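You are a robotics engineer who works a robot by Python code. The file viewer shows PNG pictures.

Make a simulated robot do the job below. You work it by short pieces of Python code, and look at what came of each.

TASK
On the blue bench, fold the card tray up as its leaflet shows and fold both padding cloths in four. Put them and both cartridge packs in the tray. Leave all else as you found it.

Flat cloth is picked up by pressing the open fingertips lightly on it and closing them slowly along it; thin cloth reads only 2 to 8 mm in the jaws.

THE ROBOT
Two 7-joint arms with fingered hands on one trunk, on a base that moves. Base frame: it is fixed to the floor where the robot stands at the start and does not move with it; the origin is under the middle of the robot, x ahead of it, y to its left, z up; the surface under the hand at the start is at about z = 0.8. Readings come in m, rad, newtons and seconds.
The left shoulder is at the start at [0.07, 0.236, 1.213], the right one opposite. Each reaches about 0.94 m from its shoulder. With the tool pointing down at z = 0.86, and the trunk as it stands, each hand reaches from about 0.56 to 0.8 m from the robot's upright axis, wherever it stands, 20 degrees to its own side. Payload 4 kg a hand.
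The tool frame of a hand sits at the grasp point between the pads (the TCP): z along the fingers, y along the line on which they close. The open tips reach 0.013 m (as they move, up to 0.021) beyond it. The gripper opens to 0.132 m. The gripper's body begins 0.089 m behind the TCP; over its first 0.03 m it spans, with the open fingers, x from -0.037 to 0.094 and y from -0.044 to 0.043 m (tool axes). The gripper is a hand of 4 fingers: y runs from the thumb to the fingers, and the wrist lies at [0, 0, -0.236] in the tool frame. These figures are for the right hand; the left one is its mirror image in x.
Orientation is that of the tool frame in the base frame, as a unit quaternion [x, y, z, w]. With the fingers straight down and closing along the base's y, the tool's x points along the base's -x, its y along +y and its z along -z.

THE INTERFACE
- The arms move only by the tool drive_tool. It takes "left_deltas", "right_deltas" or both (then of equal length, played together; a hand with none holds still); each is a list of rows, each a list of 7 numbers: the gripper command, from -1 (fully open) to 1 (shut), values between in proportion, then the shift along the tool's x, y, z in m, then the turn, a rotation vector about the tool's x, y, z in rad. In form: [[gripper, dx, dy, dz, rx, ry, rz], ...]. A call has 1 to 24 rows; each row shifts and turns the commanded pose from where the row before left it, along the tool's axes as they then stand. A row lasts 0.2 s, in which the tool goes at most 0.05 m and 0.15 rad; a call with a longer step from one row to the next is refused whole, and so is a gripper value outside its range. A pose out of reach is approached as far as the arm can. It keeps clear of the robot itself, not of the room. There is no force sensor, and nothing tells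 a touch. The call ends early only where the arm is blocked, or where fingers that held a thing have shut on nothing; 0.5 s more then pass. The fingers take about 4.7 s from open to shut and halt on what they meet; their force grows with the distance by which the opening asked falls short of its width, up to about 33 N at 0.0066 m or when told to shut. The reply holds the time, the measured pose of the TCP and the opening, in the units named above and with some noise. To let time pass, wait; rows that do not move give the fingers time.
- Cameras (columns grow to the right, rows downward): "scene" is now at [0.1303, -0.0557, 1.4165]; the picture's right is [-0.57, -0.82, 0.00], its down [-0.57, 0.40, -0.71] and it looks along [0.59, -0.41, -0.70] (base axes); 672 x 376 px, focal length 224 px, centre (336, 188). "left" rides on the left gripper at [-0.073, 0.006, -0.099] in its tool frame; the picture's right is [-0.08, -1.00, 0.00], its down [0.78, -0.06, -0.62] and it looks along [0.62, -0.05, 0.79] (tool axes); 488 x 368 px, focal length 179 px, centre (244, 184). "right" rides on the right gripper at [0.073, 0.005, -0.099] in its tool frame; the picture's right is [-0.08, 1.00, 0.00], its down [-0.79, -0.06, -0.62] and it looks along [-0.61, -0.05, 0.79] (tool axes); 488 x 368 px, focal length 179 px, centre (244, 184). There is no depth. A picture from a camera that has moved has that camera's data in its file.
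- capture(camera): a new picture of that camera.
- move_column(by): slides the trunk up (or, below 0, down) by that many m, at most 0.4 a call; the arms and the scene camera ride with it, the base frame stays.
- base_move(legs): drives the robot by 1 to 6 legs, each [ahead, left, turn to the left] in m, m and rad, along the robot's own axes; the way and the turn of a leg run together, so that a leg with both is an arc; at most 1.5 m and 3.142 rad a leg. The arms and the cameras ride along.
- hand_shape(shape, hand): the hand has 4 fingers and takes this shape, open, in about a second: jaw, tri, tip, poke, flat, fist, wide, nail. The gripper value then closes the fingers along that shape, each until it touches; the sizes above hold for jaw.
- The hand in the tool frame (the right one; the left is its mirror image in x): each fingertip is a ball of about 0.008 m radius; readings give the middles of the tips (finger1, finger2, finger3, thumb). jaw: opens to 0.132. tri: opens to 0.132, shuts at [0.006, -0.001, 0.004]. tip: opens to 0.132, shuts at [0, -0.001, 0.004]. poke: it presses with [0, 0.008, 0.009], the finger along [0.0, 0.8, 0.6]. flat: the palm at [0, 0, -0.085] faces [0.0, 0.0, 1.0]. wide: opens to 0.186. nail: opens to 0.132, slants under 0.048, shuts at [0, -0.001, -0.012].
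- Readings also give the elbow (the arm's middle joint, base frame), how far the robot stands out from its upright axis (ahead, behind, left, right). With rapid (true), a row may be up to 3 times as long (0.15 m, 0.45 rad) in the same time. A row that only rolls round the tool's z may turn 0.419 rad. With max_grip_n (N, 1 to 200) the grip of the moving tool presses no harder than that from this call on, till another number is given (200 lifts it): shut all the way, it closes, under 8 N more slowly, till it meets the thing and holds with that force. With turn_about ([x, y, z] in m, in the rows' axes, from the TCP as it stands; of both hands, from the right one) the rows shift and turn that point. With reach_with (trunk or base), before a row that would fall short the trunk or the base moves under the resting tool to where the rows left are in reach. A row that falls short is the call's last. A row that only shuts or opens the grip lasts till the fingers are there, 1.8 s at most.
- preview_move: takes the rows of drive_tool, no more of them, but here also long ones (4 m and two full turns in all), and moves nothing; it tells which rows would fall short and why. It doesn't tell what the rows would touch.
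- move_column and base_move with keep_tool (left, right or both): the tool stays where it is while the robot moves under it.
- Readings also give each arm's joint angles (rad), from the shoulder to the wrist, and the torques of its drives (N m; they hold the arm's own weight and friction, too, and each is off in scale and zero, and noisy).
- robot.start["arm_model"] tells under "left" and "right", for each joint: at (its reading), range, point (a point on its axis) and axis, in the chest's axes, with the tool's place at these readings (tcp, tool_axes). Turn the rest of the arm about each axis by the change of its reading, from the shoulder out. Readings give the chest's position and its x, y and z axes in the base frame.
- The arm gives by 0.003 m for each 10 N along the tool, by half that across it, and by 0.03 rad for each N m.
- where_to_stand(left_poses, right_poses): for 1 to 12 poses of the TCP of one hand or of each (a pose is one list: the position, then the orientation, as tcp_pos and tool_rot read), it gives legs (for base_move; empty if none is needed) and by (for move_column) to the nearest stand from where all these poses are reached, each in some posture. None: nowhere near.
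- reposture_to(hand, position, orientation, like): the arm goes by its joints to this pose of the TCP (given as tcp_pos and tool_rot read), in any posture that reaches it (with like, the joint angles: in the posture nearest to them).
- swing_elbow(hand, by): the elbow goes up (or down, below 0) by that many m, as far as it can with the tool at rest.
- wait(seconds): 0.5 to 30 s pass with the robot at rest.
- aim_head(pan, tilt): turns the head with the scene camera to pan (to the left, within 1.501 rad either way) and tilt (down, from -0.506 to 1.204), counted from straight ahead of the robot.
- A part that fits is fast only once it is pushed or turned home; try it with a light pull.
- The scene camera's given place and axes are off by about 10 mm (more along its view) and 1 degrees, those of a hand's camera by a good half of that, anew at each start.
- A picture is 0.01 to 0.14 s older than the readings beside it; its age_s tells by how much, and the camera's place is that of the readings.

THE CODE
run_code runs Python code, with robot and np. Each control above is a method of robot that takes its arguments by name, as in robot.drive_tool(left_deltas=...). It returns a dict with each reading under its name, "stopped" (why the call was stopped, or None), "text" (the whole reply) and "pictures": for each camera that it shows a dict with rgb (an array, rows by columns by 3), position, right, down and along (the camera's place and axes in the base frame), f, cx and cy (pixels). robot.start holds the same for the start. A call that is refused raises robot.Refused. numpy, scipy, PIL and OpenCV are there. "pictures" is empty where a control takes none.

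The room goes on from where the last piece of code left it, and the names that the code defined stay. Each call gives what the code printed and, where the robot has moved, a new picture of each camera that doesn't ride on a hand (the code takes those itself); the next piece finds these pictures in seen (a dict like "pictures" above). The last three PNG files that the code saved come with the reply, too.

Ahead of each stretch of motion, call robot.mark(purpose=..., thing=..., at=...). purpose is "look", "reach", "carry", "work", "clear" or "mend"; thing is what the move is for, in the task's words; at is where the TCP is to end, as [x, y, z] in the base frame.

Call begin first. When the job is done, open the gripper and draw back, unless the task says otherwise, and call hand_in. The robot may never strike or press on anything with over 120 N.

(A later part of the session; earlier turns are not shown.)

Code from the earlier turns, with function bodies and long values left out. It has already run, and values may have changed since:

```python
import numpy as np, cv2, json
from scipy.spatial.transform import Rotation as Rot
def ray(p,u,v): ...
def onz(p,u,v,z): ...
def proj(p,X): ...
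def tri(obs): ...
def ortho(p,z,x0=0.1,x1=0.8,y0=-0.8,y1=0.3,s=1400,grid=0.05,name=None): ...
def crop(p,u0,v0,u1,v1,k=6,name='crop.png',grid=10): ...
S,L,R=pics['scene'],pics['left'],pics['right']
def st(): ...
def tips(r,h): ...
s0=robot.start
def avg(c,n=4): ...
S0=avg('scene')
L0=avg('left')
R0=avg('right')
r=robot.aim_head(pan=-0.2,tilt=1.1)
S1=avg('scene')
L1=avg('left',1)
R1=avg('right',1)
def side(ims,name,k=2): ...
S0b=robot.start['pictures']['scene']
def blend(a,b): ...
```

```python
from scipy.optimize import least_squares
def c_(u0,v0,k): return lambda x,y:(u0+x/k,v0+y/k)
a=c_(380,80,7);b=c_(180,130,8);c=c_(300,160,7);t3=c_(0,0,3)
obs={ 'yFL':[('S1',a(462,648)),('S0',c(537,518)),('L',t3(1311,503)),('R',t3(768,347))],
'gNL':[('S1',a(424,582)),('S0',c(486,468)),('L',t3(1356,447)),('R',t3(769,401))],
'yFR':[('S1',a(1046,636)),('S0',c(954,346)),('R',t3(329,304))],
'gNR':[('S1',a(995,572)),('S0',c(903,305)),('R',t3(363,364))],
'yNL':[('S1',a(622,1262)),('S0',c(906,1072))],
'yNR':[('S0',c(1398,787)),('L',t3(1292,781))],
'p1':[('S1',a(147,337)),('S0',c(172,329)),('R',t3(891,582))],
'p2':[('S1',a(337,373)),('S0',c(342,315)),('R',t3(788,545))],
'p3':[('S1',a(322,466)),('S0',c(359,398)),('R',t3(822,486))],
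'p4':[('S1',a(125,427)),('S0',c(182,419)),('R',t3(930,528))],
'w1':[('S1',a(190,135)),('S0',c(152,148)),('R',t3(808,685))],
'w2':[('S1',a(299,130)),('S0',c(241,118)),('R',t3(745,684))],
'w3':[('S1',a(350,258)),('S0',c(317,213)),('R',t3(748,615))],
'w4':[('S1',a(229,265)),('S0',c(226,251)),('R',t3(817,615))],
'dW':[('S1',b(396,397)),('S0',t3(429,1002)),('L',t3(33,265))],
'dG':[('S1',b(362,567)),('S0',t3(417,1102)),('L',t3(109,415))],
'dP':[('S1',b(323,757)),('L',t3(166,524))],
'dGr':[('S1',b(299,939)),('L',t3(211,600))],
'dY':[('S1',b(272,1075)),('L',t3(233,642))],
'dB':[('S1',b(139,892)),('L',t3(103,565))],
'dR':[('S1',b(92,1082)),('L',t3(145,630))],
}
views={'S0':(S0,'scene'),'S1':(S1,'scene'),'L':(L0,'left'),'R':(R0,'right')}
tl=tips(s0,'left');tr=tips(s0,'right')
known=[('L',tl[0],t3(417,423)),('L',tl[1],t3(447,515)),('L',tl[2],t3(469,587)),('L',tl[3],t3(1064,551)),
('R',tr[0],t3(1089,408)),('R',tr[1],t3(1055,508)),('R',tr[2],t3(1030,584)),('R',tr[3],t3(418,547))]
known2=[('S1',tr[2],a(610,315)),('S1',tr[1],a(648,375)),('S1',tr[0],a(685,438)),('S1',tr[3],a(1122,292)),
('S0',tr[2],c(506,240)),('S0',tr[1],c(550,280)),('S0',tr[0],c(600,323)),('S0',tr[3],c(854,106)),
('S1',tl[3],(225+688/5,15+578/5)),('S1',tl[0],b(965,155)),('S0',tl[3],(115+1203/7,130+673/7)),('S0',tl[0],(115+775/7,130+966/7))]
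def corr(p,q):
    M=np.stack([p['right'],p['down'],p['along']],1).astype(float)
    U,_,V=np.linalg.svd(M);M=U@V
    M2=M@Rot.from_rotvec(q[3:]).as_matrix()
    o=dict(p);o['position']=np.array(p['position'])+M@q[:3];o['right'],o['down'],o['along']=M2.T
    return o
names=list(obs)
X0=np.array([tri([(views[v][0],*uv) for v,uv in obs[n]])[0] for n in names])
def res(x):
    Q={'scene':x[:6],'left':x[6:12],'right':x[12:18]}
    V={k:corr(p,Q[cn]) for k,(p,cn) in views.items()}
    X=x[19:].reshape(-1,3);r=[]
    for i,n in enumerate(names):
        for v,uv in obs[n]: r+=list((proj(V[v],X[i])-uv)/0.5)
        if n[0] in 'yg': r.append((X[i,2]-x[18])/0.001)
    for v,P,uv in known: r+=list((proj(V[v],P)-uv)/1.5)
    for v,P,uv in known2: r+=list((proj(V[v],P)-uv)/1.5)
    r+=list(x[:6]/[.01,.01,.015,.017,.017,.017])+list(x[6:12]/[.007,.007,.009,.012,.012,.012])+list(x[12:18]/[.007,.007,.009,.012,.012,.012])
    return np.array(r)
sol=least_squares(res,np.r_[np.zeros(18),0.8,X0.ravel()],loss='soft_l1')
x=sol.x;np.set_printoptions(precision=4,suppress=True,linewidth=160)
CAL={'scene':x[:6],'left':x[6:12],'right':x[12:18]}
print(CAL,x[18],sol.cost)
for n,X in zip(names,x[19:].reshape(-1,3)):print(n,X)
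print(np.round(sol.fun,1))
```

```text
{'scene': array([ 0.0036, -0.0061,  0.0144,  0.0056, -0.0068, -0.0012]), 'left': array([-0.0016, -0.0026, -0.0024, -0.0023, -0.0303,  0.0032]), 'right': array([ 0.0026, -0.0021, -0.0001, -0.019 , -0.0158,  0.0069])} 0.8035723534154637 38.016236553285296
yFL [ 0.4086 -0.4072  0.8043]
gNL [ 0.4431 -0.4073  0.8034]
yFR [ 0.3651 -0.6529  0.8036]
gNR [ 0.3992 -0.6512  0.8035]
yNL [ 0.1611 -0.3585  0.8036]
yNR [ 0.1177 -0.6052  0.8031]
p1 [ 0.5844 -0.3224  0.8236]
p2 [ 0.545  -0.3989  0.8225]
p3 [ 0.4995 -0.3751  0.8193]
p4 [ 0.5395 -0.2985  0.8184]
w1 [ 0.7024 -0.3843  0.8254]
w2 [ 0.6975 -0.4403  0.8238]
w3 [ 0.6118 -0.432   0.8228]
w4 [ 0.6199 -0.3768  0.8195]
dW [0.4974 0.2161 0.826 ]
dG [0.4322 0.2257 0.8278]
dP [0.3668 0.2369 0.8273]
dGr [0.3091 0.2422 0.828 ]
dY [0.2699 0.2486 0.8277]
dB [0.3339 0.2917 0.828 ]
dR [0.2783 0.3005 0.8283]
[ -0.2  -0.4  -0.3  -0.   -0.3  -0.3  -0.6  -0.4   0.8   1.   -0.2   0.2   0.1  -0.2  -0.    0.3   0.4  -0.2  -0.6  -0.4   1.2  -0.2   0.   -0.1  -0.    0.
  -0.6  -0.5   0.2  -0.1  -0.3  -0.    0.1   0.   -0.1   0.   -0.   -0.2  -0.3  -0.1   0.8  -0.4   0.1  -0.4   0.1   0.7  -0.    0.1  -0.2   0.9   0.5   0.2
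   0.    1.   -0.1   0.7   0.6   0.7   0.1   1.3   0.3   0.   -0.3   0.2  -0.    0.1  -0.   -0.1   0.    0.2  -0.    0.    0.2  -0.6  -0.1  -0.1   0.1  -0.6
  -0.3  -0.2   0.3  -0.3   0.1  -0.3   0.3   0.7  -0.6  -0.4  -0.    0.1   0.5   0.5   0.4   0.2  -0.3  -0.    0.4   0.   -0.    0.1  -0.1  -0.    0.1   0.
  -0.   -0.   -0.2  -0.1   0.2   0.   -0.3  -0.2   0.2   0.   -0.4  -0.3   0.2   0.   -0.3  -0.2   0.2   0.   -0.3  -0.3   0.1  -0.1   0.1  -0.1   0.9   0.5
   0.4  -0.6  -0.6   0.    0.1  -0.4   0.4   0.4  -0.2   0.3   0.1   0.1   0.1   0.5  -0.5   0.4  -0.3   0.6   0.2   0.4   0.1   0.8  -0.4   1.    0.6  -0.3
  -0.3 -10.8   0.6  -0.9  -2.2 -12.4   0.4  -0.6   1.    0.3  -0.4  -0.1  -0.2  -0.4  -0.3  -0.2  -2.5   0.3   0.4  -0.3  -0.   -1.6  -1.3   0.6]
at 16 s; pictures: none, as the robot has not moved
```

```python
known2[9]=('S1',tl[2],b(965,155));known2[11]=('S0',tl[2],(115+775/7,130+966/7))
sol=least_squares(res,sol.x,loss='soft_l1');x=sol.x
CAL={'scene':x[:6],'left':x[6:12],'right':x[12:18]}
print(CAL,x[18],sol.cost)
for n,X in zip(names,x[19:].reshape(-1,3)):print(n,X)
print(np.round(sol.fun[-42:],1))
cS,cL,cR=corr(S,CAL['scene']),corr(L,CAL['left']),corr(R,CAL['right'])
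pts={'slit FR':[(cS,979,811),(cL,968,500),(cR,1125,291)],
'slit NR':[(cS,949,1025),(cL,755,648)],
'slit FL':[(cS,746,785),(cL,668,153),(cR,1298,497)],
'slotL near a':[(cS,681,953),(cL,487,413)],
'slotL near b':[(cS,698,909),(cL,521,367)],
'slotL far a':[(cS,727,844),(cL,591,277),(cR,1398,437)],
'slotR far a':[(cS,970,834),(cL,927,521),(cR,1174,256)],
'slotR near a':[(cS,949,987),(cL,775,626)],
'inner R far corner':[(cS,1134,832),(cR,969,68)],
'inner R near corner':[(cS,1141,1036),(cL,884,724)],
'inner L near corner':[(cS,498,956),(cL,139,200)],
'ear NL tip':[(cS,527,1049),(cL,262,405)],
'ear NL root':[(cS,566,981),(cL,295,338)],
'ear FR tip':[(cS,1066,771),(cL,1113,497),(cR,960,272)],
'far wall R crease end':[(cS,992,749),(cL,1080,430)],
'leaf BR':[(cS,944,720),(cL,1090,318),(cR,1033,458)],
}
for k,o in pts.items():
    X,e=tri([(p,u/3,v/3) for p,u,v in o]);print(k,X,e)
cS1=corr(S1,CAL['scene']);cS0=corr(S0,CAL['scene']);cSb=corr(S0b,CAL['scene'])
print('leaf back right', onz(cR,905/3,645/3,0.803))
```

```text
{'scene': array([ 0.0039, -0.0066,  0.0159,  0.005 , -0.0054, -0.0005]), 'left': array([-0.0024, -0.0024, -0.0017, -0.0012, -0.0276,  0.0053]), 'right': array([ 0.0031, -0.002 ,  0.    , -0.0175, -0.019 ,  0.007 ])} 0.8038452148654596 17.670745927698007
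yFL [ 0.4081 -0.4078  0.8046]
gNL [ 0.4426 -0.4079  0.8036]
yFR [ 0.3643 -0.6533  0.8038]
gNR [ 0.3984 -0.6517  0.8038]
yNL [ 0.1611 -0.3591  0.8038]
yNR [ 0.1174 -0.6056  0.8035]
p1 [ 0.5835 -0.3234  0.8238]
p2 [ 0.5441 -0.3997  0.8229]
p3 [ 0.4987 -0.3758  0.8197]
p4 [ 0.5387 -0.2995  0.8186]
w1 [ 0.7013 -0.3854  0.8254]
w2 [ 0.6963 -0.4413  0.8239]
w3 [ 0.6107 -0.4328  0.823 ]
w4 [ 0.6189 -0.3778  0.8197]
dW [0.4975 0.214  0.8262]
dG [0.4326 0.2238 0.8276]
dP [0.3674 0.2353 0.8268]
dGr [0.3098 0.2407 0.8272]
dY [0.2708 0.2473 0.8267]
dB [0.3346 0.29   0.8271]
dR [0.2791 0.299  0.8272]
[-0.4  0.2 -0.   0.  -0.   0.4 -0.6  0.3 -0.6  0.6 -0.1  0.4 -0.2  0.8 -0.6  0.9  0.3 -0.4  1.  -0.7  0.2 -0.7  1.2 -1.6  0.4 -0.7  1.1  0.3 -0.3 -0.  -0.3
 -0.3 -0.2 -0.1 -2.3  0.4  0.4 -0.3  0.  -1.5 -1.6  0.6]
slit FR [ 0.3967 -0.2113  0.8047] [array([0.6, 0. ]), array([-1.2,  0.4]), array([-0.5,  1.4])]
slit NR [ 0.268  -0.1002  0.808 ] [array([ 0.3, -0.3]), array([-0.4, -0. ])]
slit FL [ 0.5471 -0.0406  0.8026] [array([0.9, 0.3]), array([-2.4,  1. ]), array([-0.9,  1.4])]
slotL near a [0.4343 0.0532 0.8048] [array([ 0.4, -0.1]), array([-0.6, -0.1])]
slotL near b [0.4599 0.0313 0.8054] [array([ 0.6, -0.1]), array([-1. , -0.2])]
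slotL far a [ 0.5008 -0.0064  0.8045] [array([0.6, 0.1]), array([-1.6,  0.8]), array([-1.2,  0.8])]
slotR far a [ 0.3816 -0.1921  0.8056] [array([0.7, 0.4]), array([-0.8,  0.3]), array([-0.5,  1.9])]
slotR near a [ 0.2898 -0.1127  0.8066] [array([ 0.1, -0.1]), array([-0.2, -0. ])]
inner R far corner [ 0.2965 -0.3141  0.8107] [array([0.7, 0.4]), array([0.4, 1.8])]
inner R near corner [ 0.1807 -0.2144  0.8053] [array([ 0. , -0.1]), array([-0.1, -0. ])]
inner L near corner [0.5195 0.1786 0.8015] [array([-0.3, -0. ]), array([0.8, 0.3])]
ear NL tip [0.4329 0.1652 0.8078] [array([-0.,  0.]), array([0., 0.])]
ear NL root [0.4667 0.1353 0.8045] [array([-0.3, -0. ]), array([0.6, 0.2])]
ear FR tip [ 0.3883 -0.3041  0.791 ] [array([-0.8,  0.8]), array([-3.3,  3.9]), array([-4.6,  5.3])]
far wall R crease end [ 0.4443 -0.2558  0.8063] [array([ 0. , -0.1]), array([-0.2,  0. ])]
leaf BR [ 0.4982 -0.2342  0.8064] [array([0.7, 0.4]), array([-1.1,  0.1]), array([0.1, 1.4])]
leaf back right [ 0.6797 -0.2973  0.803 ]
at 16 s; pictures: none, as the robot has not moved
```

```python
AM=robot.start['arm_model']
def rodr(a,t):
    K=np.array([[0,-a[2],a[1]],[a[2],0,-a[0]],[-a[1],a[0],0]]);return np.eye(3)+np.sin(t)*K+(1-np.cos(t))*K@K
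MD={}
for h in AM:
    m=AM[h];ax=np.array(m['axis']);ax/=np.linalg.norm(ax,axis=1)[:,None]
    T=np.array(m['tool_axes']).T;U,_,V=np.linalg.svd(T)
    MD[h]=dict(at=np.array(m['at']),ax=ax,pt=np.array(m['point']),tcp=np.array(m['tcp']),T=U@V,rng=np.array(m['range']))
def fk(h,q,full=False):
    m=MD[h];Rm=np.eye(3);t=np.zeros(3);P=[];A=[]
    for i in range(7):
        P.append(Rm@m['pt'][i]+t);A.append(Rm@m['ax'][i])
        Ri=rodr(m['ax'][i],q[i]-m['at'][i]);t=t+Rm@(m['pt'][i]-Ri@m['pt'][i]);Rm=Rm@Ri
    p=Rm@m['tcp']+t
    return (p,Rm@m['T'],np.array(P),np.array(A)) if full else (p,Rm@m['T'])
def ik(h,p,Rt,q0,n=60,mar=0.03):
    q=np.array(q0,float);lo=MD[h]['rng'][:,0]+mar;hi=MD[h]['rng'][:,1]-mar
    for it in range(n):
        pp,Rr,P,A=fk(h,q,True)
        e=np.r_[p-pp,0.25*Rot.from_matrix(Rt@Rr.T).as_rotvec()]
        if np.linalg.norm(e)<2e-4:break
        J=np.r_[np.cross(A,pp-P).T,0.25*A.T];w=np.ones(7)
        for k in range(3):
            Jw=J*w;dq=w*(Jw.T@np.linalg.solve(Jw@Jw.T+4e-4*np.eye(6),e))
            bad=((q<=lo+1e-6)&(dq<0))|((q>=hi-1e-6)&(dq>0))
            if not bad.any():break
            w[bad]=0
        dq*=min(1,0.3/(np.abs(dq).max()+1e-9));q=np.clip(q+dq,lo,hi)
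    return q,np.linalg.norm(e)
def Rz(a): return rodr(np.array([0,0,1.]),a)
DOWN=np.diag([-1.,1,-1])
Q0={h:np.array(s0[h+'_joint angles']) for h in AM}
for h in AM:
    print(np.linalg.norm(np.diff(MD[h]['pt'],axis=0),axis=1))
# reach map with the tool down, chest frame
for dz in (-0.2,-0.3,-0.4,-0.5,-0.6):
    print('dz',dz)
    for y in (0.1,-0.1,-0.3):
        row=''
        for xx in np.arange(0.2,0.85,0.05):
            q,e=ik('right',np.array([xx,y,dz]),DOWN,Q0['right'])
            row+=' %5.2f'%q[4] if e<1e-3 else '   -  '
        print(y,row)
print('bench NL',onz(cS1,*b(441,1197),0.802),'FL',onz(cS1,*b(609,108),0.802),'near',onz(cS1,225+1100/5,15+1280/5,0.802))
```

```text
[0.0732 0.1043 0.2452 0.282  0.0785 0.055 ]
[0.0733 0.1042 0.2452 0.2819 0.0785 0.055 ]
dz -0.2
0.1    -     -     -     -     -     -     -     -     -     -     -     -     -  
-0.1    -     -     -     -     -     -     -     -     -     -     -     -     -  
-0.3    -     -     -   -1.01 -0.99 -0.97 -0.95 -1.07 -1.37   -     -     -     -  
dz -0.3
0.1    -     -     -     -     -     -     -     -     -     -     -     -     -  
-0.1    -     -     -     -     -     -     -     -     -     -     -     -     -  
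-0.3    -     -     -   -0.90 -0.87 -0.85 -0.83 -0.91   -     -     -     -     -  
dz -0.4
0.1    -     -     -     -     -     -     -     -     -     -     -     -     -  
-0.1    -     -     -     -     -     -     -     -     -     -     -     -     -  
-0.3    -     -   -0.83 -0.76 -0.74 -0.72 -0.71   -     -     -     -     -     -  
dz -0.5
0.1    -     -     -     -     -     -     -     -     -     -     -     -     -  
-0.1    -     -     -     -     -     -     -     -     -     -     -     -     -  
-0.3    -     -     -     -     -     -     -     -     -     -     -     -     -  
dz -0.6
0.1    -     -     -     -     -     -     -     -     -     -     -     -     -  
-0.1    -     -     -     -     -     -     -     -     -     -     -     -     -  
-0.3  -1.01   -     -     -     -     -     -     -     -     -     -     -     -  
bench NL [0.2305 0.2076 0.802 ] FL [0.6332 0.1427 0.802 ] near [ 0.1495 -0.292   0.802 ]
at 16 s; pictures: none, as the robot has not moved
```

```python
for h in AM:
    p,Rr,P,A=fk(h,np.zeros(7),True);print(h,p);print(Rr);print(np.c_[P,A])
rng=np.random.default_rng(0)
def ikm(h,p,Rt,n=12,seeds=()):
    out=[]
    for k in range(n+len(seeds)):
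        q0=seeds[k] if k<len(seeds) else rng.uniform(MD[h]['rng'][:,0],MD[h]['rng'][:,1])
        q,e=ik(h,p,Rt,q0)
        if e<1e-3: out.append(q)
    return out
import time
t=time.time()
for dz in (-0.3,-0.4,-0.5):
    print('dz',dz)
    for y in (0.1,-0.1,-0.3):
        row=''
        for xx in np.arange(0.25,0.85,0.1):
            o=ikm('right',np.array([xx,y,dz]),DOWN,8)
            row+=' %5d'%len(o)
        print(y,row)
print(time.time()-t)
```

```text
left [ 0.0691  0.2359 -0.9424]
[[ 0.      1.      0.0028]
 [ 1.     -0.     -0.002 ]
 [-0.002   0.0028 -1.    ]]
[[ 0.0664  0.1646  0.0002  0.     -1.      0.0019]
 [ 0.0663  0.2378  0.0001  1.      0.      0.0028]
 [ 0.0667  0.2376 -0.1042 -0.0028  0.0019  1.    ]
 [ 0.0987  0.2371 -0.3473 -0.0001 -1.      0.0019]
 [ 0.0682  0.2366 -0.6276  1.     -0.      0.0028]
 [ 0.0683  0.2365 -0.7061 -0.     -1.      0.002 ]
 [ 0.0686  0.2363 -0.7611 -0.0028  0.002   1.    ]]
right [ 0.0693 -0.2352 -0.9415]
[[ 0.0003  1.      0.003 ]
 [ 1.     -0.0003 -0.0022]
 [-0.0022  0.003  -1.    ]]
[[ 0.0664 -0.1599  0.0008  0.     -1.      0.0019]
 [ 0.0664 -0.2332  0.0009 -1.      0.     -0.0029]
 [ 0.0667 -0.2334 -0.1033  0.0029 -0.002  -1.    ]
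 [ 0.0989 -0.2339 -0.3464 -0.0001 -1.      0.0021]
 [ 0.0684 -0.2345 -0.6267 -1.      0.0001 -0.003 ]
 [ 0.0686 -0.2347 -0.7052 -0.0002 -1.      0.0022]
 [ 0.0688 -0.2348 -0.7602  0.003  -0.0022 -1.    ]]
dz -0.3
0.1      0     0     1     2     0     0
-0.1      0     0     2     2     0     1
-0.3      0     2     1     5     4     0
dz -0.4
0.1      1     2     1     5     0     0
-0.1      0     1     3     1     1     0
-0.3      0     4     1     3     3     3
dz -0.5
0.1      3     3     2     3     0     0
-0.1      2     2     3     4     4     0
-0.3      7     5     4     3     3     0
6.166811227798462
at 16 s; pictures: none, as the robot has not moved
```

```python
def tool(yaw,tilt=0,tdir=0):
    # fingers (tool y) point to azimuth yaw; tool z tilted from straight down by tilt toward azimuth tdir (deg)
    y=np.array([np.cos(np.radians(yaw)),np.sin(np.radians(yaw)),0]);z=np.array([0,0,-1.]);M=np.stack([np.cross(y,z),y,z],1)
    ax=np.array([np.sin(np.radians(tdir)),-np.cos(np.radians(tdir)),0])
    return rodr(ax,np.radians(tilt))@M
print(tool(90),tool(0,30,0)[:,2])
def seeds(h):
    s=1 if h=='right' else -1
    out=[]
    for j7 in (-2,0,2):
        out+= [[0.3,0.4,0,1.3,0,-1.5,j7],[0.3,1.0,0.3*s,1.6,-0.7,-0.8,j7],list(Q0[h][:6])+[j7],[0.3,1.0,-0.3*s,1.6,-0.7,-0.8,j7]]
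    return out
def best(h,p,Rt):
    o=ikm(h,p,Rt,0,seeds(h))
    if not o:return None
    mg=[np.min(np.minimum(q-MD[h]['rng'][:,0],MD[h]['rng'][:,1]-q)) for q in o]
    return o[int(np.argmax(mg))],max(mg)
for dz in (-0.35,-0.45,-0.55):
  for name,Rt in (('F',tool(0)),('I',tool(90)),('I tilt in',tool(90,30,90)),('F tilt back',tool(0,25,180)),('I tilt out',tool(90,25,-90))):
    row=''
    for y in (0,-0.15):
        for xx in (0.35,0.45,0.55,0.65):
            o=best('right',np.array([xx,y,dz]),Rt);row+=' %5.2f'%o[1] if o else '   -  '
        row+=' | '
    print(dz,'%12s'%name,row)
print('leaf TR',tri([(cS0,(1807-1400)/2+100,52/2+120),(cS1,225+920/5,15+155/5)]))
print('leaf TL',tri([(cS0,(1464-1400)/2+100,93/2+120),(cS1,225+60/5,15+60/5)]))
BR=onz(cS1,225+788/5,15+737/5,0.806);BL=onz(cS1,*b(570,97),0.806);print(BR,BL)
n=np.array([-(BL-BR)[1],(BL-BR)[0],0]);n/=np.linalg.norm(n);e=(BL-BR)/np.linalg.norm(BL-BR)
for P,uv in ((BR,(225+920/5,15+155/5)),(BL,(225+60/5,15+60/5))):
    o,d=ray(cS1,*uv);t_=((P-o)@e)/(d@e);print(o+t_*d,(o+t_*d-P)@n)
print('t0',onz(cSb,100+429/2,120+233/2,0.806),onz(cSb,100+133/2,120+309/2,0.806))
```

```text
[[-1.  0.  0.]
 [ 0.  1.  0.]
 [ 0.  0. -1.]] [ 0.5    0.    -0.866]
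-0.35            F   0.04  0.03  0.05  0.09 |   0.03  0.07  0.08  0.03 | 
-0.35            I   0.14  0.12  0.09  0.09 |   0.14  0.08  0.06  0.03 | 
-0.35    I tilt in   0.22  0.32  0.12  0.08 |   0.16  0.30  0.20  0.03 | 
-0.35  F tilt back    -    0.03   -     -   |   0.07  0.03  0.03  0.09 | 
-0.35   I tilt out   0.03  0.03   -    0.07 |   0.05  0.03  0.03  0.03 | 
-0.45            F   0.03  0.03  0.12  0.16 |    -    0.05  0.06  0.22 | 
-0.45            I   0.12  0.12  0.12  0.15 |   0.09  0.08  0.07  0.22 | 
-0.45    I tilt in   0.39  0.14  0.18  0.22 |   0.36  0.29  0.13  0.21 | 
-0.45  F tilt back   0.03  0.03   -     -   |   0.05  0.03  0.03   -   | 
-0.45   I tilt out   0.03  0.03   -     -   |   0.05  0.04  0.03  0.28 | 
-0.55            F   0.25  0.29  0.23  0.15 |   0.27  0.26  0.32  0.41 | 
-0.55            I   0.25  0.28  0.22  0.15 |   0.27  0.26  0.32  0.39 | 
-0.55    I tilt in   0.42  0.39  0.39  0.27 |   0.45  0.37  0.33  0.39 | 
-0.55  F tilt back   0.05  0.05   -     -   |   0.05  0.03  0.22   -   | 
-0.55   I tilt out   0.03  0.10  0.16   -   |   0.06  0.10  0.22  0.30 | 
leaf TR (array([ 0.6178, -0.2893,  1.0673]), [array([0.3, 0.2]), array([-0.2, -0.4])])
leaf TL (array([0.7929, 0.1022, 1.0606]), [array([0.2, 0.1]), array([-0.2, -0.2])])
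[ 0.4791 -0.2336  0.806 ] [0.6385 0.1567 0.806 ]
[ 0.6187 -0.2906  1.0657] -0.1508459464497101
[0.779  0.0993 1.0669] -0.15178097035693466
t0 [ 0.5125 -0.2394  0.806 ] [0.6401 0.162  0.806 ]
at 16 s; pictures: none, as the robot has not moved
```

```python
from scipy.spatial.transform import Slerp
import pickle
ST={'r':r}; CMD={}; GR={'left':-1.0,'right':-1.0}
def pose(h,r=None):
    r=r or ST['r'];return np.array(r[h+'_tcp_pos']),Rot.from_quat(r[h+'_tool_rot']).as_matrix()
def sync(r,hs=('left','right')):
    ST['r']=r
    for h in hs: CMD[h]=pose(h,r)
def gv(w): return float(np.clip(1-2*w/0.132,-1,1))
def cam(c,n=2): return corr(avg(c,n),CAL[c])
def brief(r):
    print('t',r.get('time'),'stopped',r['stopped'])
    for h in ('left','right'):
        p,Rm=pose(h,r)
        print(h,p,'err mm',np.round((p-CMD[h][0])*1000,1),'rot',np.round(Rot.from_matrix(Rm@CMD[h][1].T).as_rotvec(),3),'w',r[h+'_gripper_width'],'q',np.round(r[h+'_joint angles'],2),'tau',r[h+'_joint torques'])
robot.mark(purpose='reach',thing='card tray',at=[0.30,-0.17,0.97])
r=robot.base_move(legs=[[-0.17,-0.03,-0.157]])
print(r['stopped'],r['robot x, y, heading'],r['time'])
r=robot.move_column(by=0.17,keep_tool='both')
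print(r['text'])
sync(r)
r2=robot.aim_head(pan=0.0,tilt=1.0)
S2=cam('scene');L2=cam('left',1);R2=cam('right',1)
ortho(S2,0.804,name='oS.png');
```

```text
None [-0.165, -0.0192, -0.163] 18.3
time: 21.4
left_tcp_pos: [0.2964, -0.1743, 0.9672]
left_tool_rot: [0.08, 0.997, -0.004, 0.001]
left_gripper_width: 0.1318
left_shape: jaw
left_fingertips: [[-0.0237, 0.0743, 0.0057], [-0.0004, 0.0735, 0.005], [0.0225, 0.0739, 0.0048], [-0.0003, -0.0757, 0.004]]
left_joint angles: [1.73, -0.126, -2.121, 1.477, -1.009, 0.201, -1.522]
left_joint torques: [15.75, 3.58, 3.95, 0.78, -0.22, -0.15, 0.03]
left_elbow: [0.2661, 0.0801, 1.42]
right_tcp_pos: [0.1389, -0.4969, 1.0284]
right_tool_rot: [0.077, 0.997, 0.0, -0.003]
right_gripper_width: 0.1318
right_shape: jaw
right_fingertips: [[0.0236, 0.0745, 0.005], [-0.0007, 0.0735, 0.0045], [-0.0239, 0.0747, 0.0049], [0.0002, -0.0751, 0.0044]]
right_joint angles: [-0.515, 2.073, 0.052, 2.175, -0.916, 0.089, 0.773]
right_joint torques: [11.16, 12.61, 5.56, -1.38, -0.35, 0.12, -0.07]
right_elbow: [-0.074, -0.579, 1.5129]
trunk travel left (down, up): [-0.862, 0.078]
robot x, y, heading: [-0.1649, -0.0192, -0.163]
stands out: [0.58, 0.29, 0.3, 0.63]
chest position: [-0.1612, -0.0209, 1.3818]
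chest axes: [[0.9868, -0.1618, -0.0032], [0.1618, 0.9868, 0.0021], [0.0029, -0.0026, 1.0]]
head pan, tilt: [-0.201, 1.101]
at 23 s; pictures: scene, oS.png
```

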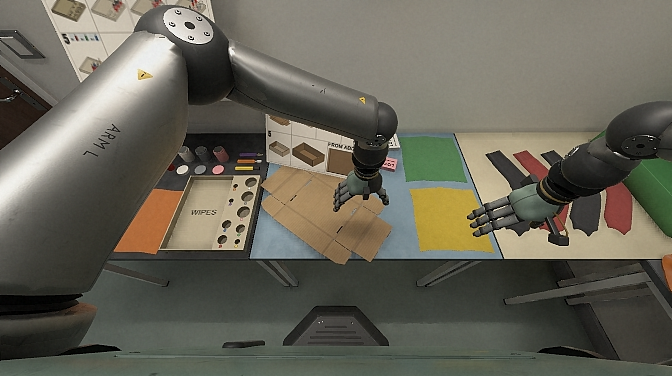

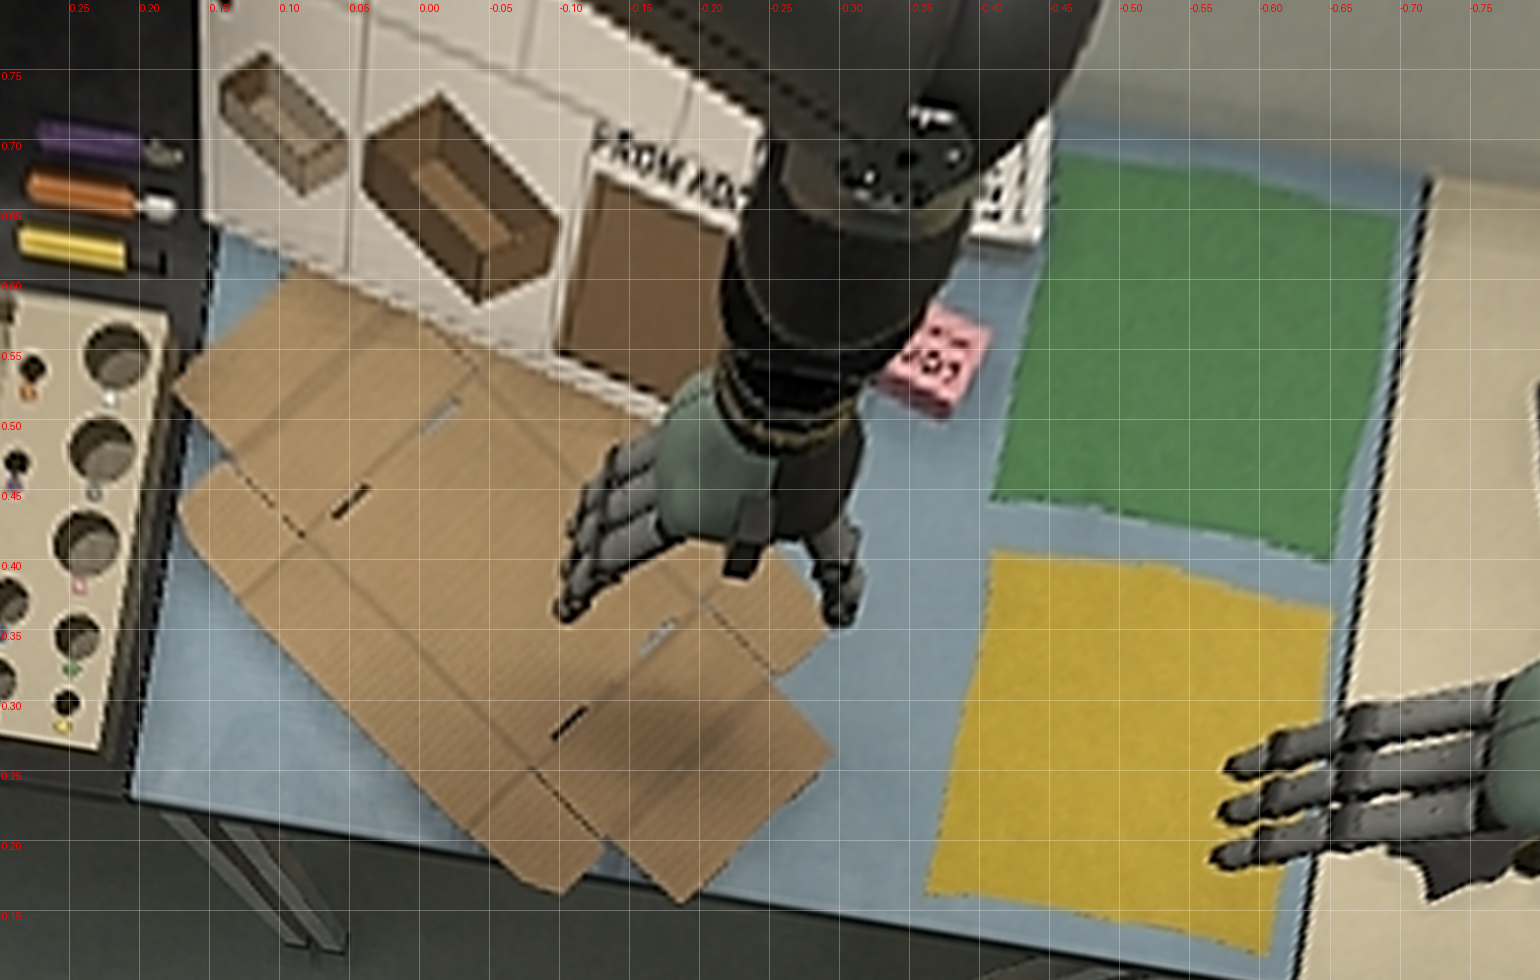

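```python
BA=-0.163;BO=np.array([0.2305,0.2076,0]);RB=Rz(BA)
def W(u,v,z): return BO+RB@np.array([u,v,z])
def B(p): return RB.T@(np.asarray(p)-BO)
def T(yaw,tilt=0,tdir=0): return RB@tool(yaw,tilt,tdir)   # angles in the bench frame
def orthoB(p,z,u0=-0.1,u1=0.6,v0=-0.9,v1=0.1,s=1400,name='o.png',grid=0.05):
    q=dict(p);q['position']=B(p['position'])
    for k in ('right','down','along'):q[k]=RB.T@p[k]
    return ortho(q,z,u0,u1,v0,v1,s,grid,name)
def path(h,wps,v=0.035,w=0.12,blend=0.04,n=None,vend=None):
    """wps: (pos,R,grip) world; returns row samples, rounded corners, eased ends"""
    P=[CMD[h][0]]+[np.array(x[0],float) for x in wps];Rs=[CMD[h][1]]+[x[1] for x in wps];G=[GR[h]]+[x[2] for x in wps]
    Rr=Rot.from_matrix(np.array(Rs))
    d=[max(np.linalg.norm(P[i+1]-P[i])/v,(Rr[i+1]*Rr[i].inv()).magnitude()/w,abs(G[i+1]-G[i])/0.085,1e-3) for i in range(len(wps))]
    s=np.r_[0,np.cumsum(d)];N=600;ss=np.linspace(0,s[-1],N)
    PP=np.stack([np.interp(ss,s,np.array(P)[:,k]) for k in range(3)],1)
    k=int(min(blend/v/s[-1]*N/2,N//4))
    if k>0 and len(wps)>1:
        ext=np.r_[2*PP[0]-PP[k:0:-1],PP,2*PP[-1]-PP[-2:-k-2:-1]]
        PP=np.stack([np.convolve(ext[:,j],np.ones(2*k+1)/(2*k+1),'valid') for j in range(3)],1)
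    n=n or int(np.ceil(s[-1]))+(2 if s[-1]>3 else 0)
    wt=np.ones(n)
    if n>4: wt[0]=0.5;wt[-1]=0.35;wt[-2]=0.7
    f=np.cumsum(wt)/wt.sum()*s[-1];f=np.clip(f,0,s[-1]);sl=Slerp(s,Rr)
    return [(np.array([np.interp(t,ss,PP[:,j]) for j in range(3)]),sl(t).as_matrix(),float(np.interp(t,s,G))) for t in f]
def rows(h,sm,start=None):
    p,Rm=start or CMD[h];out=[]
    for q,Q,g in sm:
        out.append([float(np.clip(g,-1,1))]+list(map(float,Rm.T@(q-p)))+list(map(float,Rot.from_matrix(Rm.T@Q).as_rotvec())));p,Rm=q,Q
    return out
def pad(sm):
    sm={h:list(s) for h,s in sm.items() if s};n=max(len(s) for s in sm.values())
    return {h:s+[s[-1]]*(n-len(s)) for h,s in sm.items()},n
def prev(left=None,right=None):
    sm,n=pad({'left':left,'right':right});idx=np.unique(np.linspace(0,n-1,min(n,24)).round().astype(int))
    r=robot.preview_move(**{h+'_deltas':rows(h,[s[i] for i in idx]) for h,s in sm.items()});print(r['text']);return r
def go(left=None,right=None,quiet=False,**kw):
    sm,n=pad({'left':left,'right':right});nc=int(np.ceil(n/24));m=int(np.ceil(n/nc))
    for i in range(0,n,m):
        r=robot.drive_tool(**{h+'_deltas':rows(h,s[i:i+m]) for h,s in sm.items()},**kw)
        ST['r']=r
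        for h,s in sm.items():
            e=s[i:i+m][-1];CMD[h]=(e[0],e[1]);GR[h]=e[2]
        if r['stopped']:
            print('STOPPED',r['text']);break
    if not quiet:brief(r)
    return r
def TB(h,r=None): return np.array([B(t) for t in tips(r or ST['r'],h)])
# leaflet now
BLn=np.array([0.645,0.155,0.806]);BRn=np.array([0.477,-0.232,0.806])
def leafpose(BL,BR,s=0.17,z=0.847,gap=0.002):
    e=(BL-BR)/np.linalg.norm(BL-BR);d=np.array([e[1],-e[0],0]);n=-0.866*d+np.array([0,0,0.5])
    az=np.degrees(np.arctan2(e[1],e[0]));Rm=tool(az+4.5,30,az+4.5-90)
    ft=np.array(s0['left_fingertips'])@Rm.T
    p=BL-s*e;p[2]=z
    dist=(p+ft-BL)@n-0.009;p=p+d*(dist.min()-gap)/0.866
    print('tip gaps',(p+ft-BL)@n-0.009)
    return p,Rm
pL,RL=leafpose(BLn,BRn,gap=0.006);print(pL)
C0=np.array([0.3935,-0.06,0]);ax0=np.array([np.cos(np.radians(44.7)),np.sin(np.radians(44.7)),0])
H0=C0-0.05*ax0
sl=path('left',[(pL+[-0.07,0.03,0.05],RL,-1),(pL,RL,-1)],n=16)
sr=path('right',[(H0+[-0.03,-0.06,0.90],tool(50),-1),(H0+[0,0,0.826],tool(44.7),-1)],n=19)
prev(sl,sr);
```

```text
tip gaps [0.006  0.0181 0.0297 0.0089]
[0.5708 0.0019 0.847 ]
right hand would fall short: row 8, 9, 10, 11, 12, 13, 14, 15, 16, 17, 18, 19 (row 8: joint 1, 2 at its end (1 is at the shoulder); short by 0.006 m and 0.0 rad; the last pose is in reach with the trunk moved by -0.05 m; with reach_with the robot looks for a place from which the rows are in reach)
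left fingertips at the last pose, as now bent (base frame): [[0.616, 0.064, 0.857], [0.597, 0.071, 0.845], [0.578, 0.077, 0.834], [0.547, -0.071, 0.846]]
right fingertips at the last pose, as now bent (base frame): [[0.394, -0.026, 0.823], [0.41, -0.042, 0.823], [0.426, -0.059, 0.823], [0.304, -0.147, 0.824]]
at 27 s; pictures: scene
```

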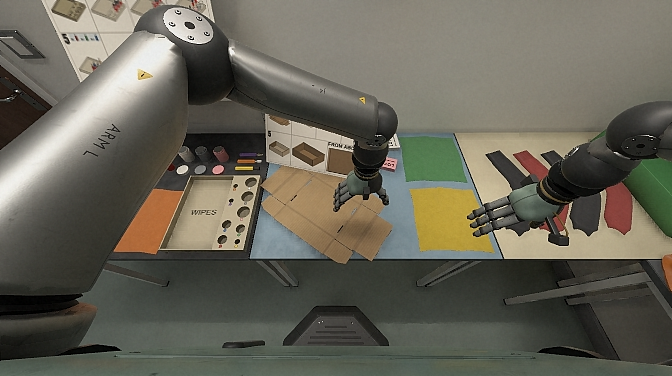

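```python
def chest(r=None):
    r=r or ST['r'];M=np.array(r['chest axes']).T;U,_,V=np.linalg.svd(M);return np.array(r['chest position']),U@V
def toC(p,Rm):
    c,M=chest();return M.T@(p-c),M.T@Rm
def margin(h,q): return np.min(np.minimum(q-MD[h]['rng'][:,0],MD[h]['rng'][:,1]-q))
def family(h,p,Rm,n=40):
    pc,Rc=toC(p,Rm);o=ikm(h,pc,Rc,n,seeds(h));c,M=chest()
    o.sort(key=lambda q:fk(h,q,True)[2][3][2])
    last=None
    for q in o:
        if last is None or np.abs(q-last).max()>0.25:
            print('  ',np.round(q,2),'m %.2f'%margin(h,q),'elbow B',np.round(B(c+M@fk(h,q,True)[2][3]),2));last=q
    return o
print('chest B',B(chest()[0]))
print('right');family('right',H0+[0,0,0.9],tool(44.7))
print('right end');family('right',W(0.125,-0.34,0.82),T(90))
print('left');family('left',pL,RL)
print('left F');family('left',W(0.05,-0.22,0.82),T(0));
```

```text
chest B [-0.3494 -0.289   1.3818]
right
   [ 0.35 -0.19 -0.43  1.43 -0.07 -1.83 -0.4 ] m 0.18 elbow B [-0.14 -0.44  1.07]
   [ 0.38 -0.15 -0.56  1.42  0.3  -1.84 -0.66] m 0.17 elbow B [-0.13 -0.45  1.08]
   [ 0.35 -0.25 -0.29  1.41 -0.47 -1.84 -0.13] m 0.15 elbow B [-0.14 -0.43  1.08]
   [ 0.42 -0.13 -0.65  1.39  0.59 -1.85 -0.86] m 0.16 elbow B [-0.12 -0.46  1.08]
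   [ 0.48 -0.12 -0.76  1.33  0.91 -1.88 -1.09] m 0.13 elbow B [-0.1  -0.46  1.09]
   [ 0.4  -0.35 -0.07  1.3  -1.04 -1.9   0.29] m 0.06 elbow B [-0.13 -0.4   1.09]
   [ 0.59 -0.12 -0.92  1.2   1.34 -1.98 -1.41] m 0.03 elbow B [-0.08 -0.46  1.11]
   [ 1.2   0.09 -1.52  1.16 -1.43 -0.34  1.67] m 0.04 elbow B [ 0.04 -0.52  1.26]
   [ 1.41  0.06 -1.9   1.25 -1.2  -0.05  1.83] m 0.26 elbow B [ 0.06 -0.51  1.32]
right end
   [ 0.15 -0.07 -0.4   1.53 -0.06 -1.69 -1.11] m 0.32 elbow B [-0.2  -0.49  1.04]
   [ 0.16 -0.05 -0.49  1.52  0.29 -1.69 -1.36] m 0.31 elbow B [-0.2  -0.49  1.04]
   [ 0.16 -0.12 -0.26  1.5  -0.57 -1.7  -0.73] m 0.29 elbow B [-0.2  -0.47  1.05]
   [ 0.21 -0.04 -0.61  1.47  0.73 -1.71 -1.69] m 0.30 elbow B [-0.18 -0.49  1.05]
   [ 0.24 -0.18 -0.1   1.38 -1.18 -1.73 -0.25] m 0.22 elbow B [-0.17 -0.46  1.06]
   [ 0.35 -0.07 -0.76  1.3   1.43 -1.76 -2.26] m 0.03 elbow B [-0.14 -0.48  1.06]
   [ 0.88  0.27 -1.3   1.3  -1.42 -0.65  0.89] m 0.04 elbow B [-0.01 -0.59  1.17]
   [ 1.27  0.23 -1.95  1.4  -1.08 -0.22  1.17] m 0.38 elbow B [ 0.04 -0.57  1.27]
left
   [ 0.46 -0.06 -0.12  1.1  -0.03 -1.04  1.57] m 0.34 elbow B [-0.1  -0.08  1.08]
   [ 0.48  0.03 -0.23  1.1  -0.19 -1.03  1.82] m 0.43 elbow B [-0.1  -0.05  1.09]
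   [ 0.47 -0.23  0.08  1.09  0.27 -1.01  1.1 ] m 0.17 elbow B [-0.1  -0.13  1.09]
   [ 0.55  0.16 -0.43  1.07 -0.42 -0.96  2.21] m 0.56 elbow B [-0.08 -0.01  1.1 ]
   [ 0.52 -0.35  0.27  1.07  0.45 -0.94  0.77] m 0.05 elbow B [-0.09 -0.16  1.11]
   [ 0.59  0.21 -0.52  1.06 -0.49 -0.92  2.36] m 0.61 elbow B [-0.07  0.    1.11]
   [ 0.52 -0.36  0.28  1.07  0.46 -0.94  0.75] m 0.04 elbow B [-0.09 -0.17  1.11]
   [ 0.6   0.22 -0.55  1.06 -0.5  -0.91  2.39] m 0.61 elbow B [-0.07  0.01  1.12]
   [ 0.83  0.36 -1.02  1.02 -0.66 -0.69  2.92] m 0.09 elbow B [-0.03  0.04  1.17]
   [ 1.06  0.39 -1.5   1.02 -0.65 -0.47 -2.97] m 0.03 elbow B [0.01 0.05 1.22]
   [ 1.23  0.36 -1.87  1.04 -0.59 -0.33 -2.69] m 0.31 elbow B [0.03 0.04 1.26]
   [ 1.42  0.24 -2.33  1.07 -0.43 -0.17 -2.33] m 0.24 elbow B [0.05 0.01 1.31]
left F
   [-0.04  0.04 -0.5   1.77  0.1  -1.72  0.4 ] m 0.29 elbow B [-0.27 -0.05  1.03]
   [ 0.01  0.08 -0.63  1.75  0.48 -1.73  0.15] m 0.27 elbow B [-0.25 -0.04  1.03]
   [-0.05 -0.12 -0.21  1.73 -0.77 -1.75  0.97] m 0.26 elbow B [-0.27 -0.1   1.04]
   [ 0.11  0.13 -0.81  1.7   0.98 -1.78 -0.17] m 0.23 elbow B [-0.22 -0.03  1.04]
   [-0.03 -0.19 -0.11  1.68 -1.06 -1.79  1.16] m 0.21 elbow B [-0.26 -0.12  1.04]
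   [ 0.2   0.15 -0.93  1.65  1.27 -1.83 -0.35] m 0.18 elbow B [-0.2  -0.02  1.05]
   [ 0.86  0.39 -1.43  1.61 -1.43 -0.65  2.7 ] m 0.03 elbow B [-0.03  0.05  1.17]
   [ 1.14  0.36 -1.82  1.66 -1.19 -0.44  2.84] m 0.17 elbow B [0.02 0.04 1.23]
   [ 1.33  0.28 -2.1   1.69 -1.   -0.3   2.96] m 0.04 elbow B [0.04 0.02 1.28]
at 27 s; pictures: none, as the robot has not moved
```

```python
def jpath(h,q1,n=9):
    q0=np.array(ST['r'][h+'_joint angles']);c,M=chest()
    for t in np.linspace(0,1,n):
        p,Rm,P,A=fk(h,q0+(q1-q0)*t,True)
        print('  tcp',np.round(B(c+M@p),2),'z',np.round(RB.T@M@Rm[:,2],2),'wrist',np.round(B(c+M@P[5]),2),'elbow',np.round(B(c+M@P[3]),2))
pL0=pL+np.array([-0.09,0.04,0.09]);print(B(pL0),B(pL))
qL,e=ik('left',*toC(pL0,RL),[0.4,0.05,-0.3,1.3,-0.2,-1.1,1.8]);print(qL,e);jpath('left',qL)
pR0=H0+[-0.04,-0.10,0.93]
qR,e=ik('right',*toC(pR0,tool(44.7)),[0.3,-0.1,-0.4,1.5,0,-1.8,-0.5]);print(qR,e);jpath('right',qR)
```

```text
[ 0.2738 -0.1229  0.937 ] [ 0.3691 -0.1478  0.847 ]
[ 0.2007 -0.0051 -0.0625  1.7264 -0.3448 -1.3947  1.8225] 0.00012641764575544592
  tcp [ 0.12 -0.36  0.97] z [ 0.01 -0.01 -1.  ] wrist [ 0.12 -0.36  1.2 ] elbow [ 0.06 -0.12  1.42]
  tcp [ 0.06 -0.5   0.99] z [-0.03 -0.35 -0.94] wrist [ 0.07 -0.42  1.21] elbow [ 0.06 -0.12  1.36]
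  tcp [ 0.04 -0.6   1.05] z [-0.01 -0.64 -0.77] wrist [ 0.05 -0.45  1.23] elbow [ 0.05 -0.12  1.3 ]
  tcp [ 0.07 -0.65  1.13] z [ 0.1  -0.82 -0.56] wrist [ 0.05 -0.45  1.27] elbow [ 0.03 -0.11  1.25]
  tcp [ 0.15 -0.63  1.2 ] z [ 0.31 -0.86 -0.4 ] wrist [ 0.07 -0.43  1.29] elbow [ 0.01 -0.1   1.2 ]
  tcp [ 0.24 -0.56  1.21] z [ 0.54 -0.76 -0.37] wrist [ 0.11 -0.38  1.29] elbow [-0.03 -0.09  1.15]
  tcp [ 0.31 -0.43  1.15] z [ 0.69 -0.55 -0.47] wrist [ 0.15 -0.3   1.26] elbow [-0.07 -0.08  1.11]
  tcp [ 0.33 -0.28  1.05] z [ 0.68 -0.3  -0.67] wrist [ 0.17 -0.21  1.21] elbow [-0.12 -0.07  1.07]
  tcp [ 0.27 -0.12  0.94] z [ 0.49 -0.08 -0.87] wrist [ 0.16 -0.1   1.14] elbow [-0.18 -0.05  1.05]
[ 0.2325 -0.0743 -0.2994  1.7352 -0.0035 -1.9771 -0.6316] 0.0005474841381682092
  tcp [ 0.02 -0.71  1.03] z [-0. -0. -1.] wrist [ 0.02 -0.71  1.27] elbow [-0.17 -0.83  1.51]
  tcp [ 0.09 -0.72  1.02] z [ 0.32  0.05 -0.95] wrist [ 0.02 -0.73  1.24] elbow [-0.22 -0.86  1.44]
  tcp [ 0.15 -0.74  1.01] z [ 0.56 -0.01 -0.83] wrist [ 0.02 -0.73  1.21] elbow [-0.26 -0.87  1.36]
  tcp [ 0.19 -0.75  1.  ] z [ 0.67 -0.14 -0.73] wrist [ 0.03 -0.72  1.17] elbow [-0.28 -0.85  1.27]
  tcp [ 0.2  -0.75  0.97] z [ 0.66 -0.27 -0.7 ] wrist [ 0.05 -0.68  1.13] elbow [-0.28 -0.81  1.19]
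  tcp [ 0.2  -0.71  0.93] z [ 0.56 -0.35 -0.75] wrist [ 0.07 -0.63  1.11] elbow [-0.26 -0.75  1.12]
  tcp [ 0.2  -0.64  0.9 ] z [ 0.4  -0.32 -0.86] wrist [ 0.1  -0.56  1.1 ] elbow [-0.24 -0.67  1.07]
  tcp [ 0.18 -0.52  0.89] z [ 0.21 -0.19 -0.96] wrist [ 0.13 -0.48  1.12] elbow [-0.21 -0.58  1.05]
  tcp [ 0.15 -0.38  0.93] z [ 0.  0. -1.] wrist [ 0.15 -0.38  1.17] elbow [-0.17 -0.49  1.05]
at 27 s; pictures: none, as the robot has not moved
```

```python
def repost(h,p,Rm,seed):
    q,e=ik(h,*toC(p,Rm),seed)
    r=robot.reposture_to(hand=h,position=list(map(float,p)),orientation=list(map(float,Rot.from_matrix(Rm).as_quat())),like=list(map(float,q)))
    sync(r,[h]);brief(r);return r
robot.mark(purpose='reach',thing='leaflet (to steady it)',at=list(map(float,pL)))
try:
    r=repost('left',W(0.22,-0.10,0.94),RL,qL)
    robot.mark(purpose='reach',thing='card tray',at=[float(H0[0]),float(H0[1]),0.82])
    r=repost('right',W(0.14,-0.38,0.90),tool(48),qR)
except robot.Refused as e: print('refused',e)
S3=cam('scene');L3=cam('left',1);R3=cam('right',1)
orthoB(S3,0.804,name='oS.png');side([L3['rgb'],R3['rgb']],'a.png')
```

```text
t 32.3 stopped None
left [0.432  0.0727 0.9396] err mm [0. 0. 0.] rot [0. 0. 0.] w 0.1318 q [ 0.05 -0.06  0.04  1.92 -0.4  -1.45  1.76] tau [7.44, -0.31, -1.51, 10.73, -0.03, 0.17, -0.06]
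right [ 0.1387 -0.4967  1.0291] err mm [-0.2  0.2  0.7] rot [-0.    -0.    -0.002] w 0.1318 q [-0.52  2.07  0.05  2.17 -0.92  0.09  0.77] tau [10.72, 12.79, 5.95, -1.69, -0.23, 0.07, -0.08]
t 38.1 stopped None
left [0.432  0.0743 0.9399] err mm [0.  1.6 0.3] rot [-0.002  0.     0.001] w 0.1318 q [ 0.05 -0.06  0.04  1.92 -0.4  -1.45  1.76] tau [7.38, -0.22, -1.77, 10.57, 0.0, 0.27, -0.02]
right [ 0.3072 -0.1899  0.9001] err mm [0. 0. 0.] rot [0. 0. 0.] w 0.1318 q [ 0.18 -0.07 -0.3   1.73 -0.05 -1.91 -0.65] tau [12.31, -3.54, -0.57, 8.21, -0.32, 0.05, -0.16]
at 38 s; pictures: scene, oS.png, a.png
```

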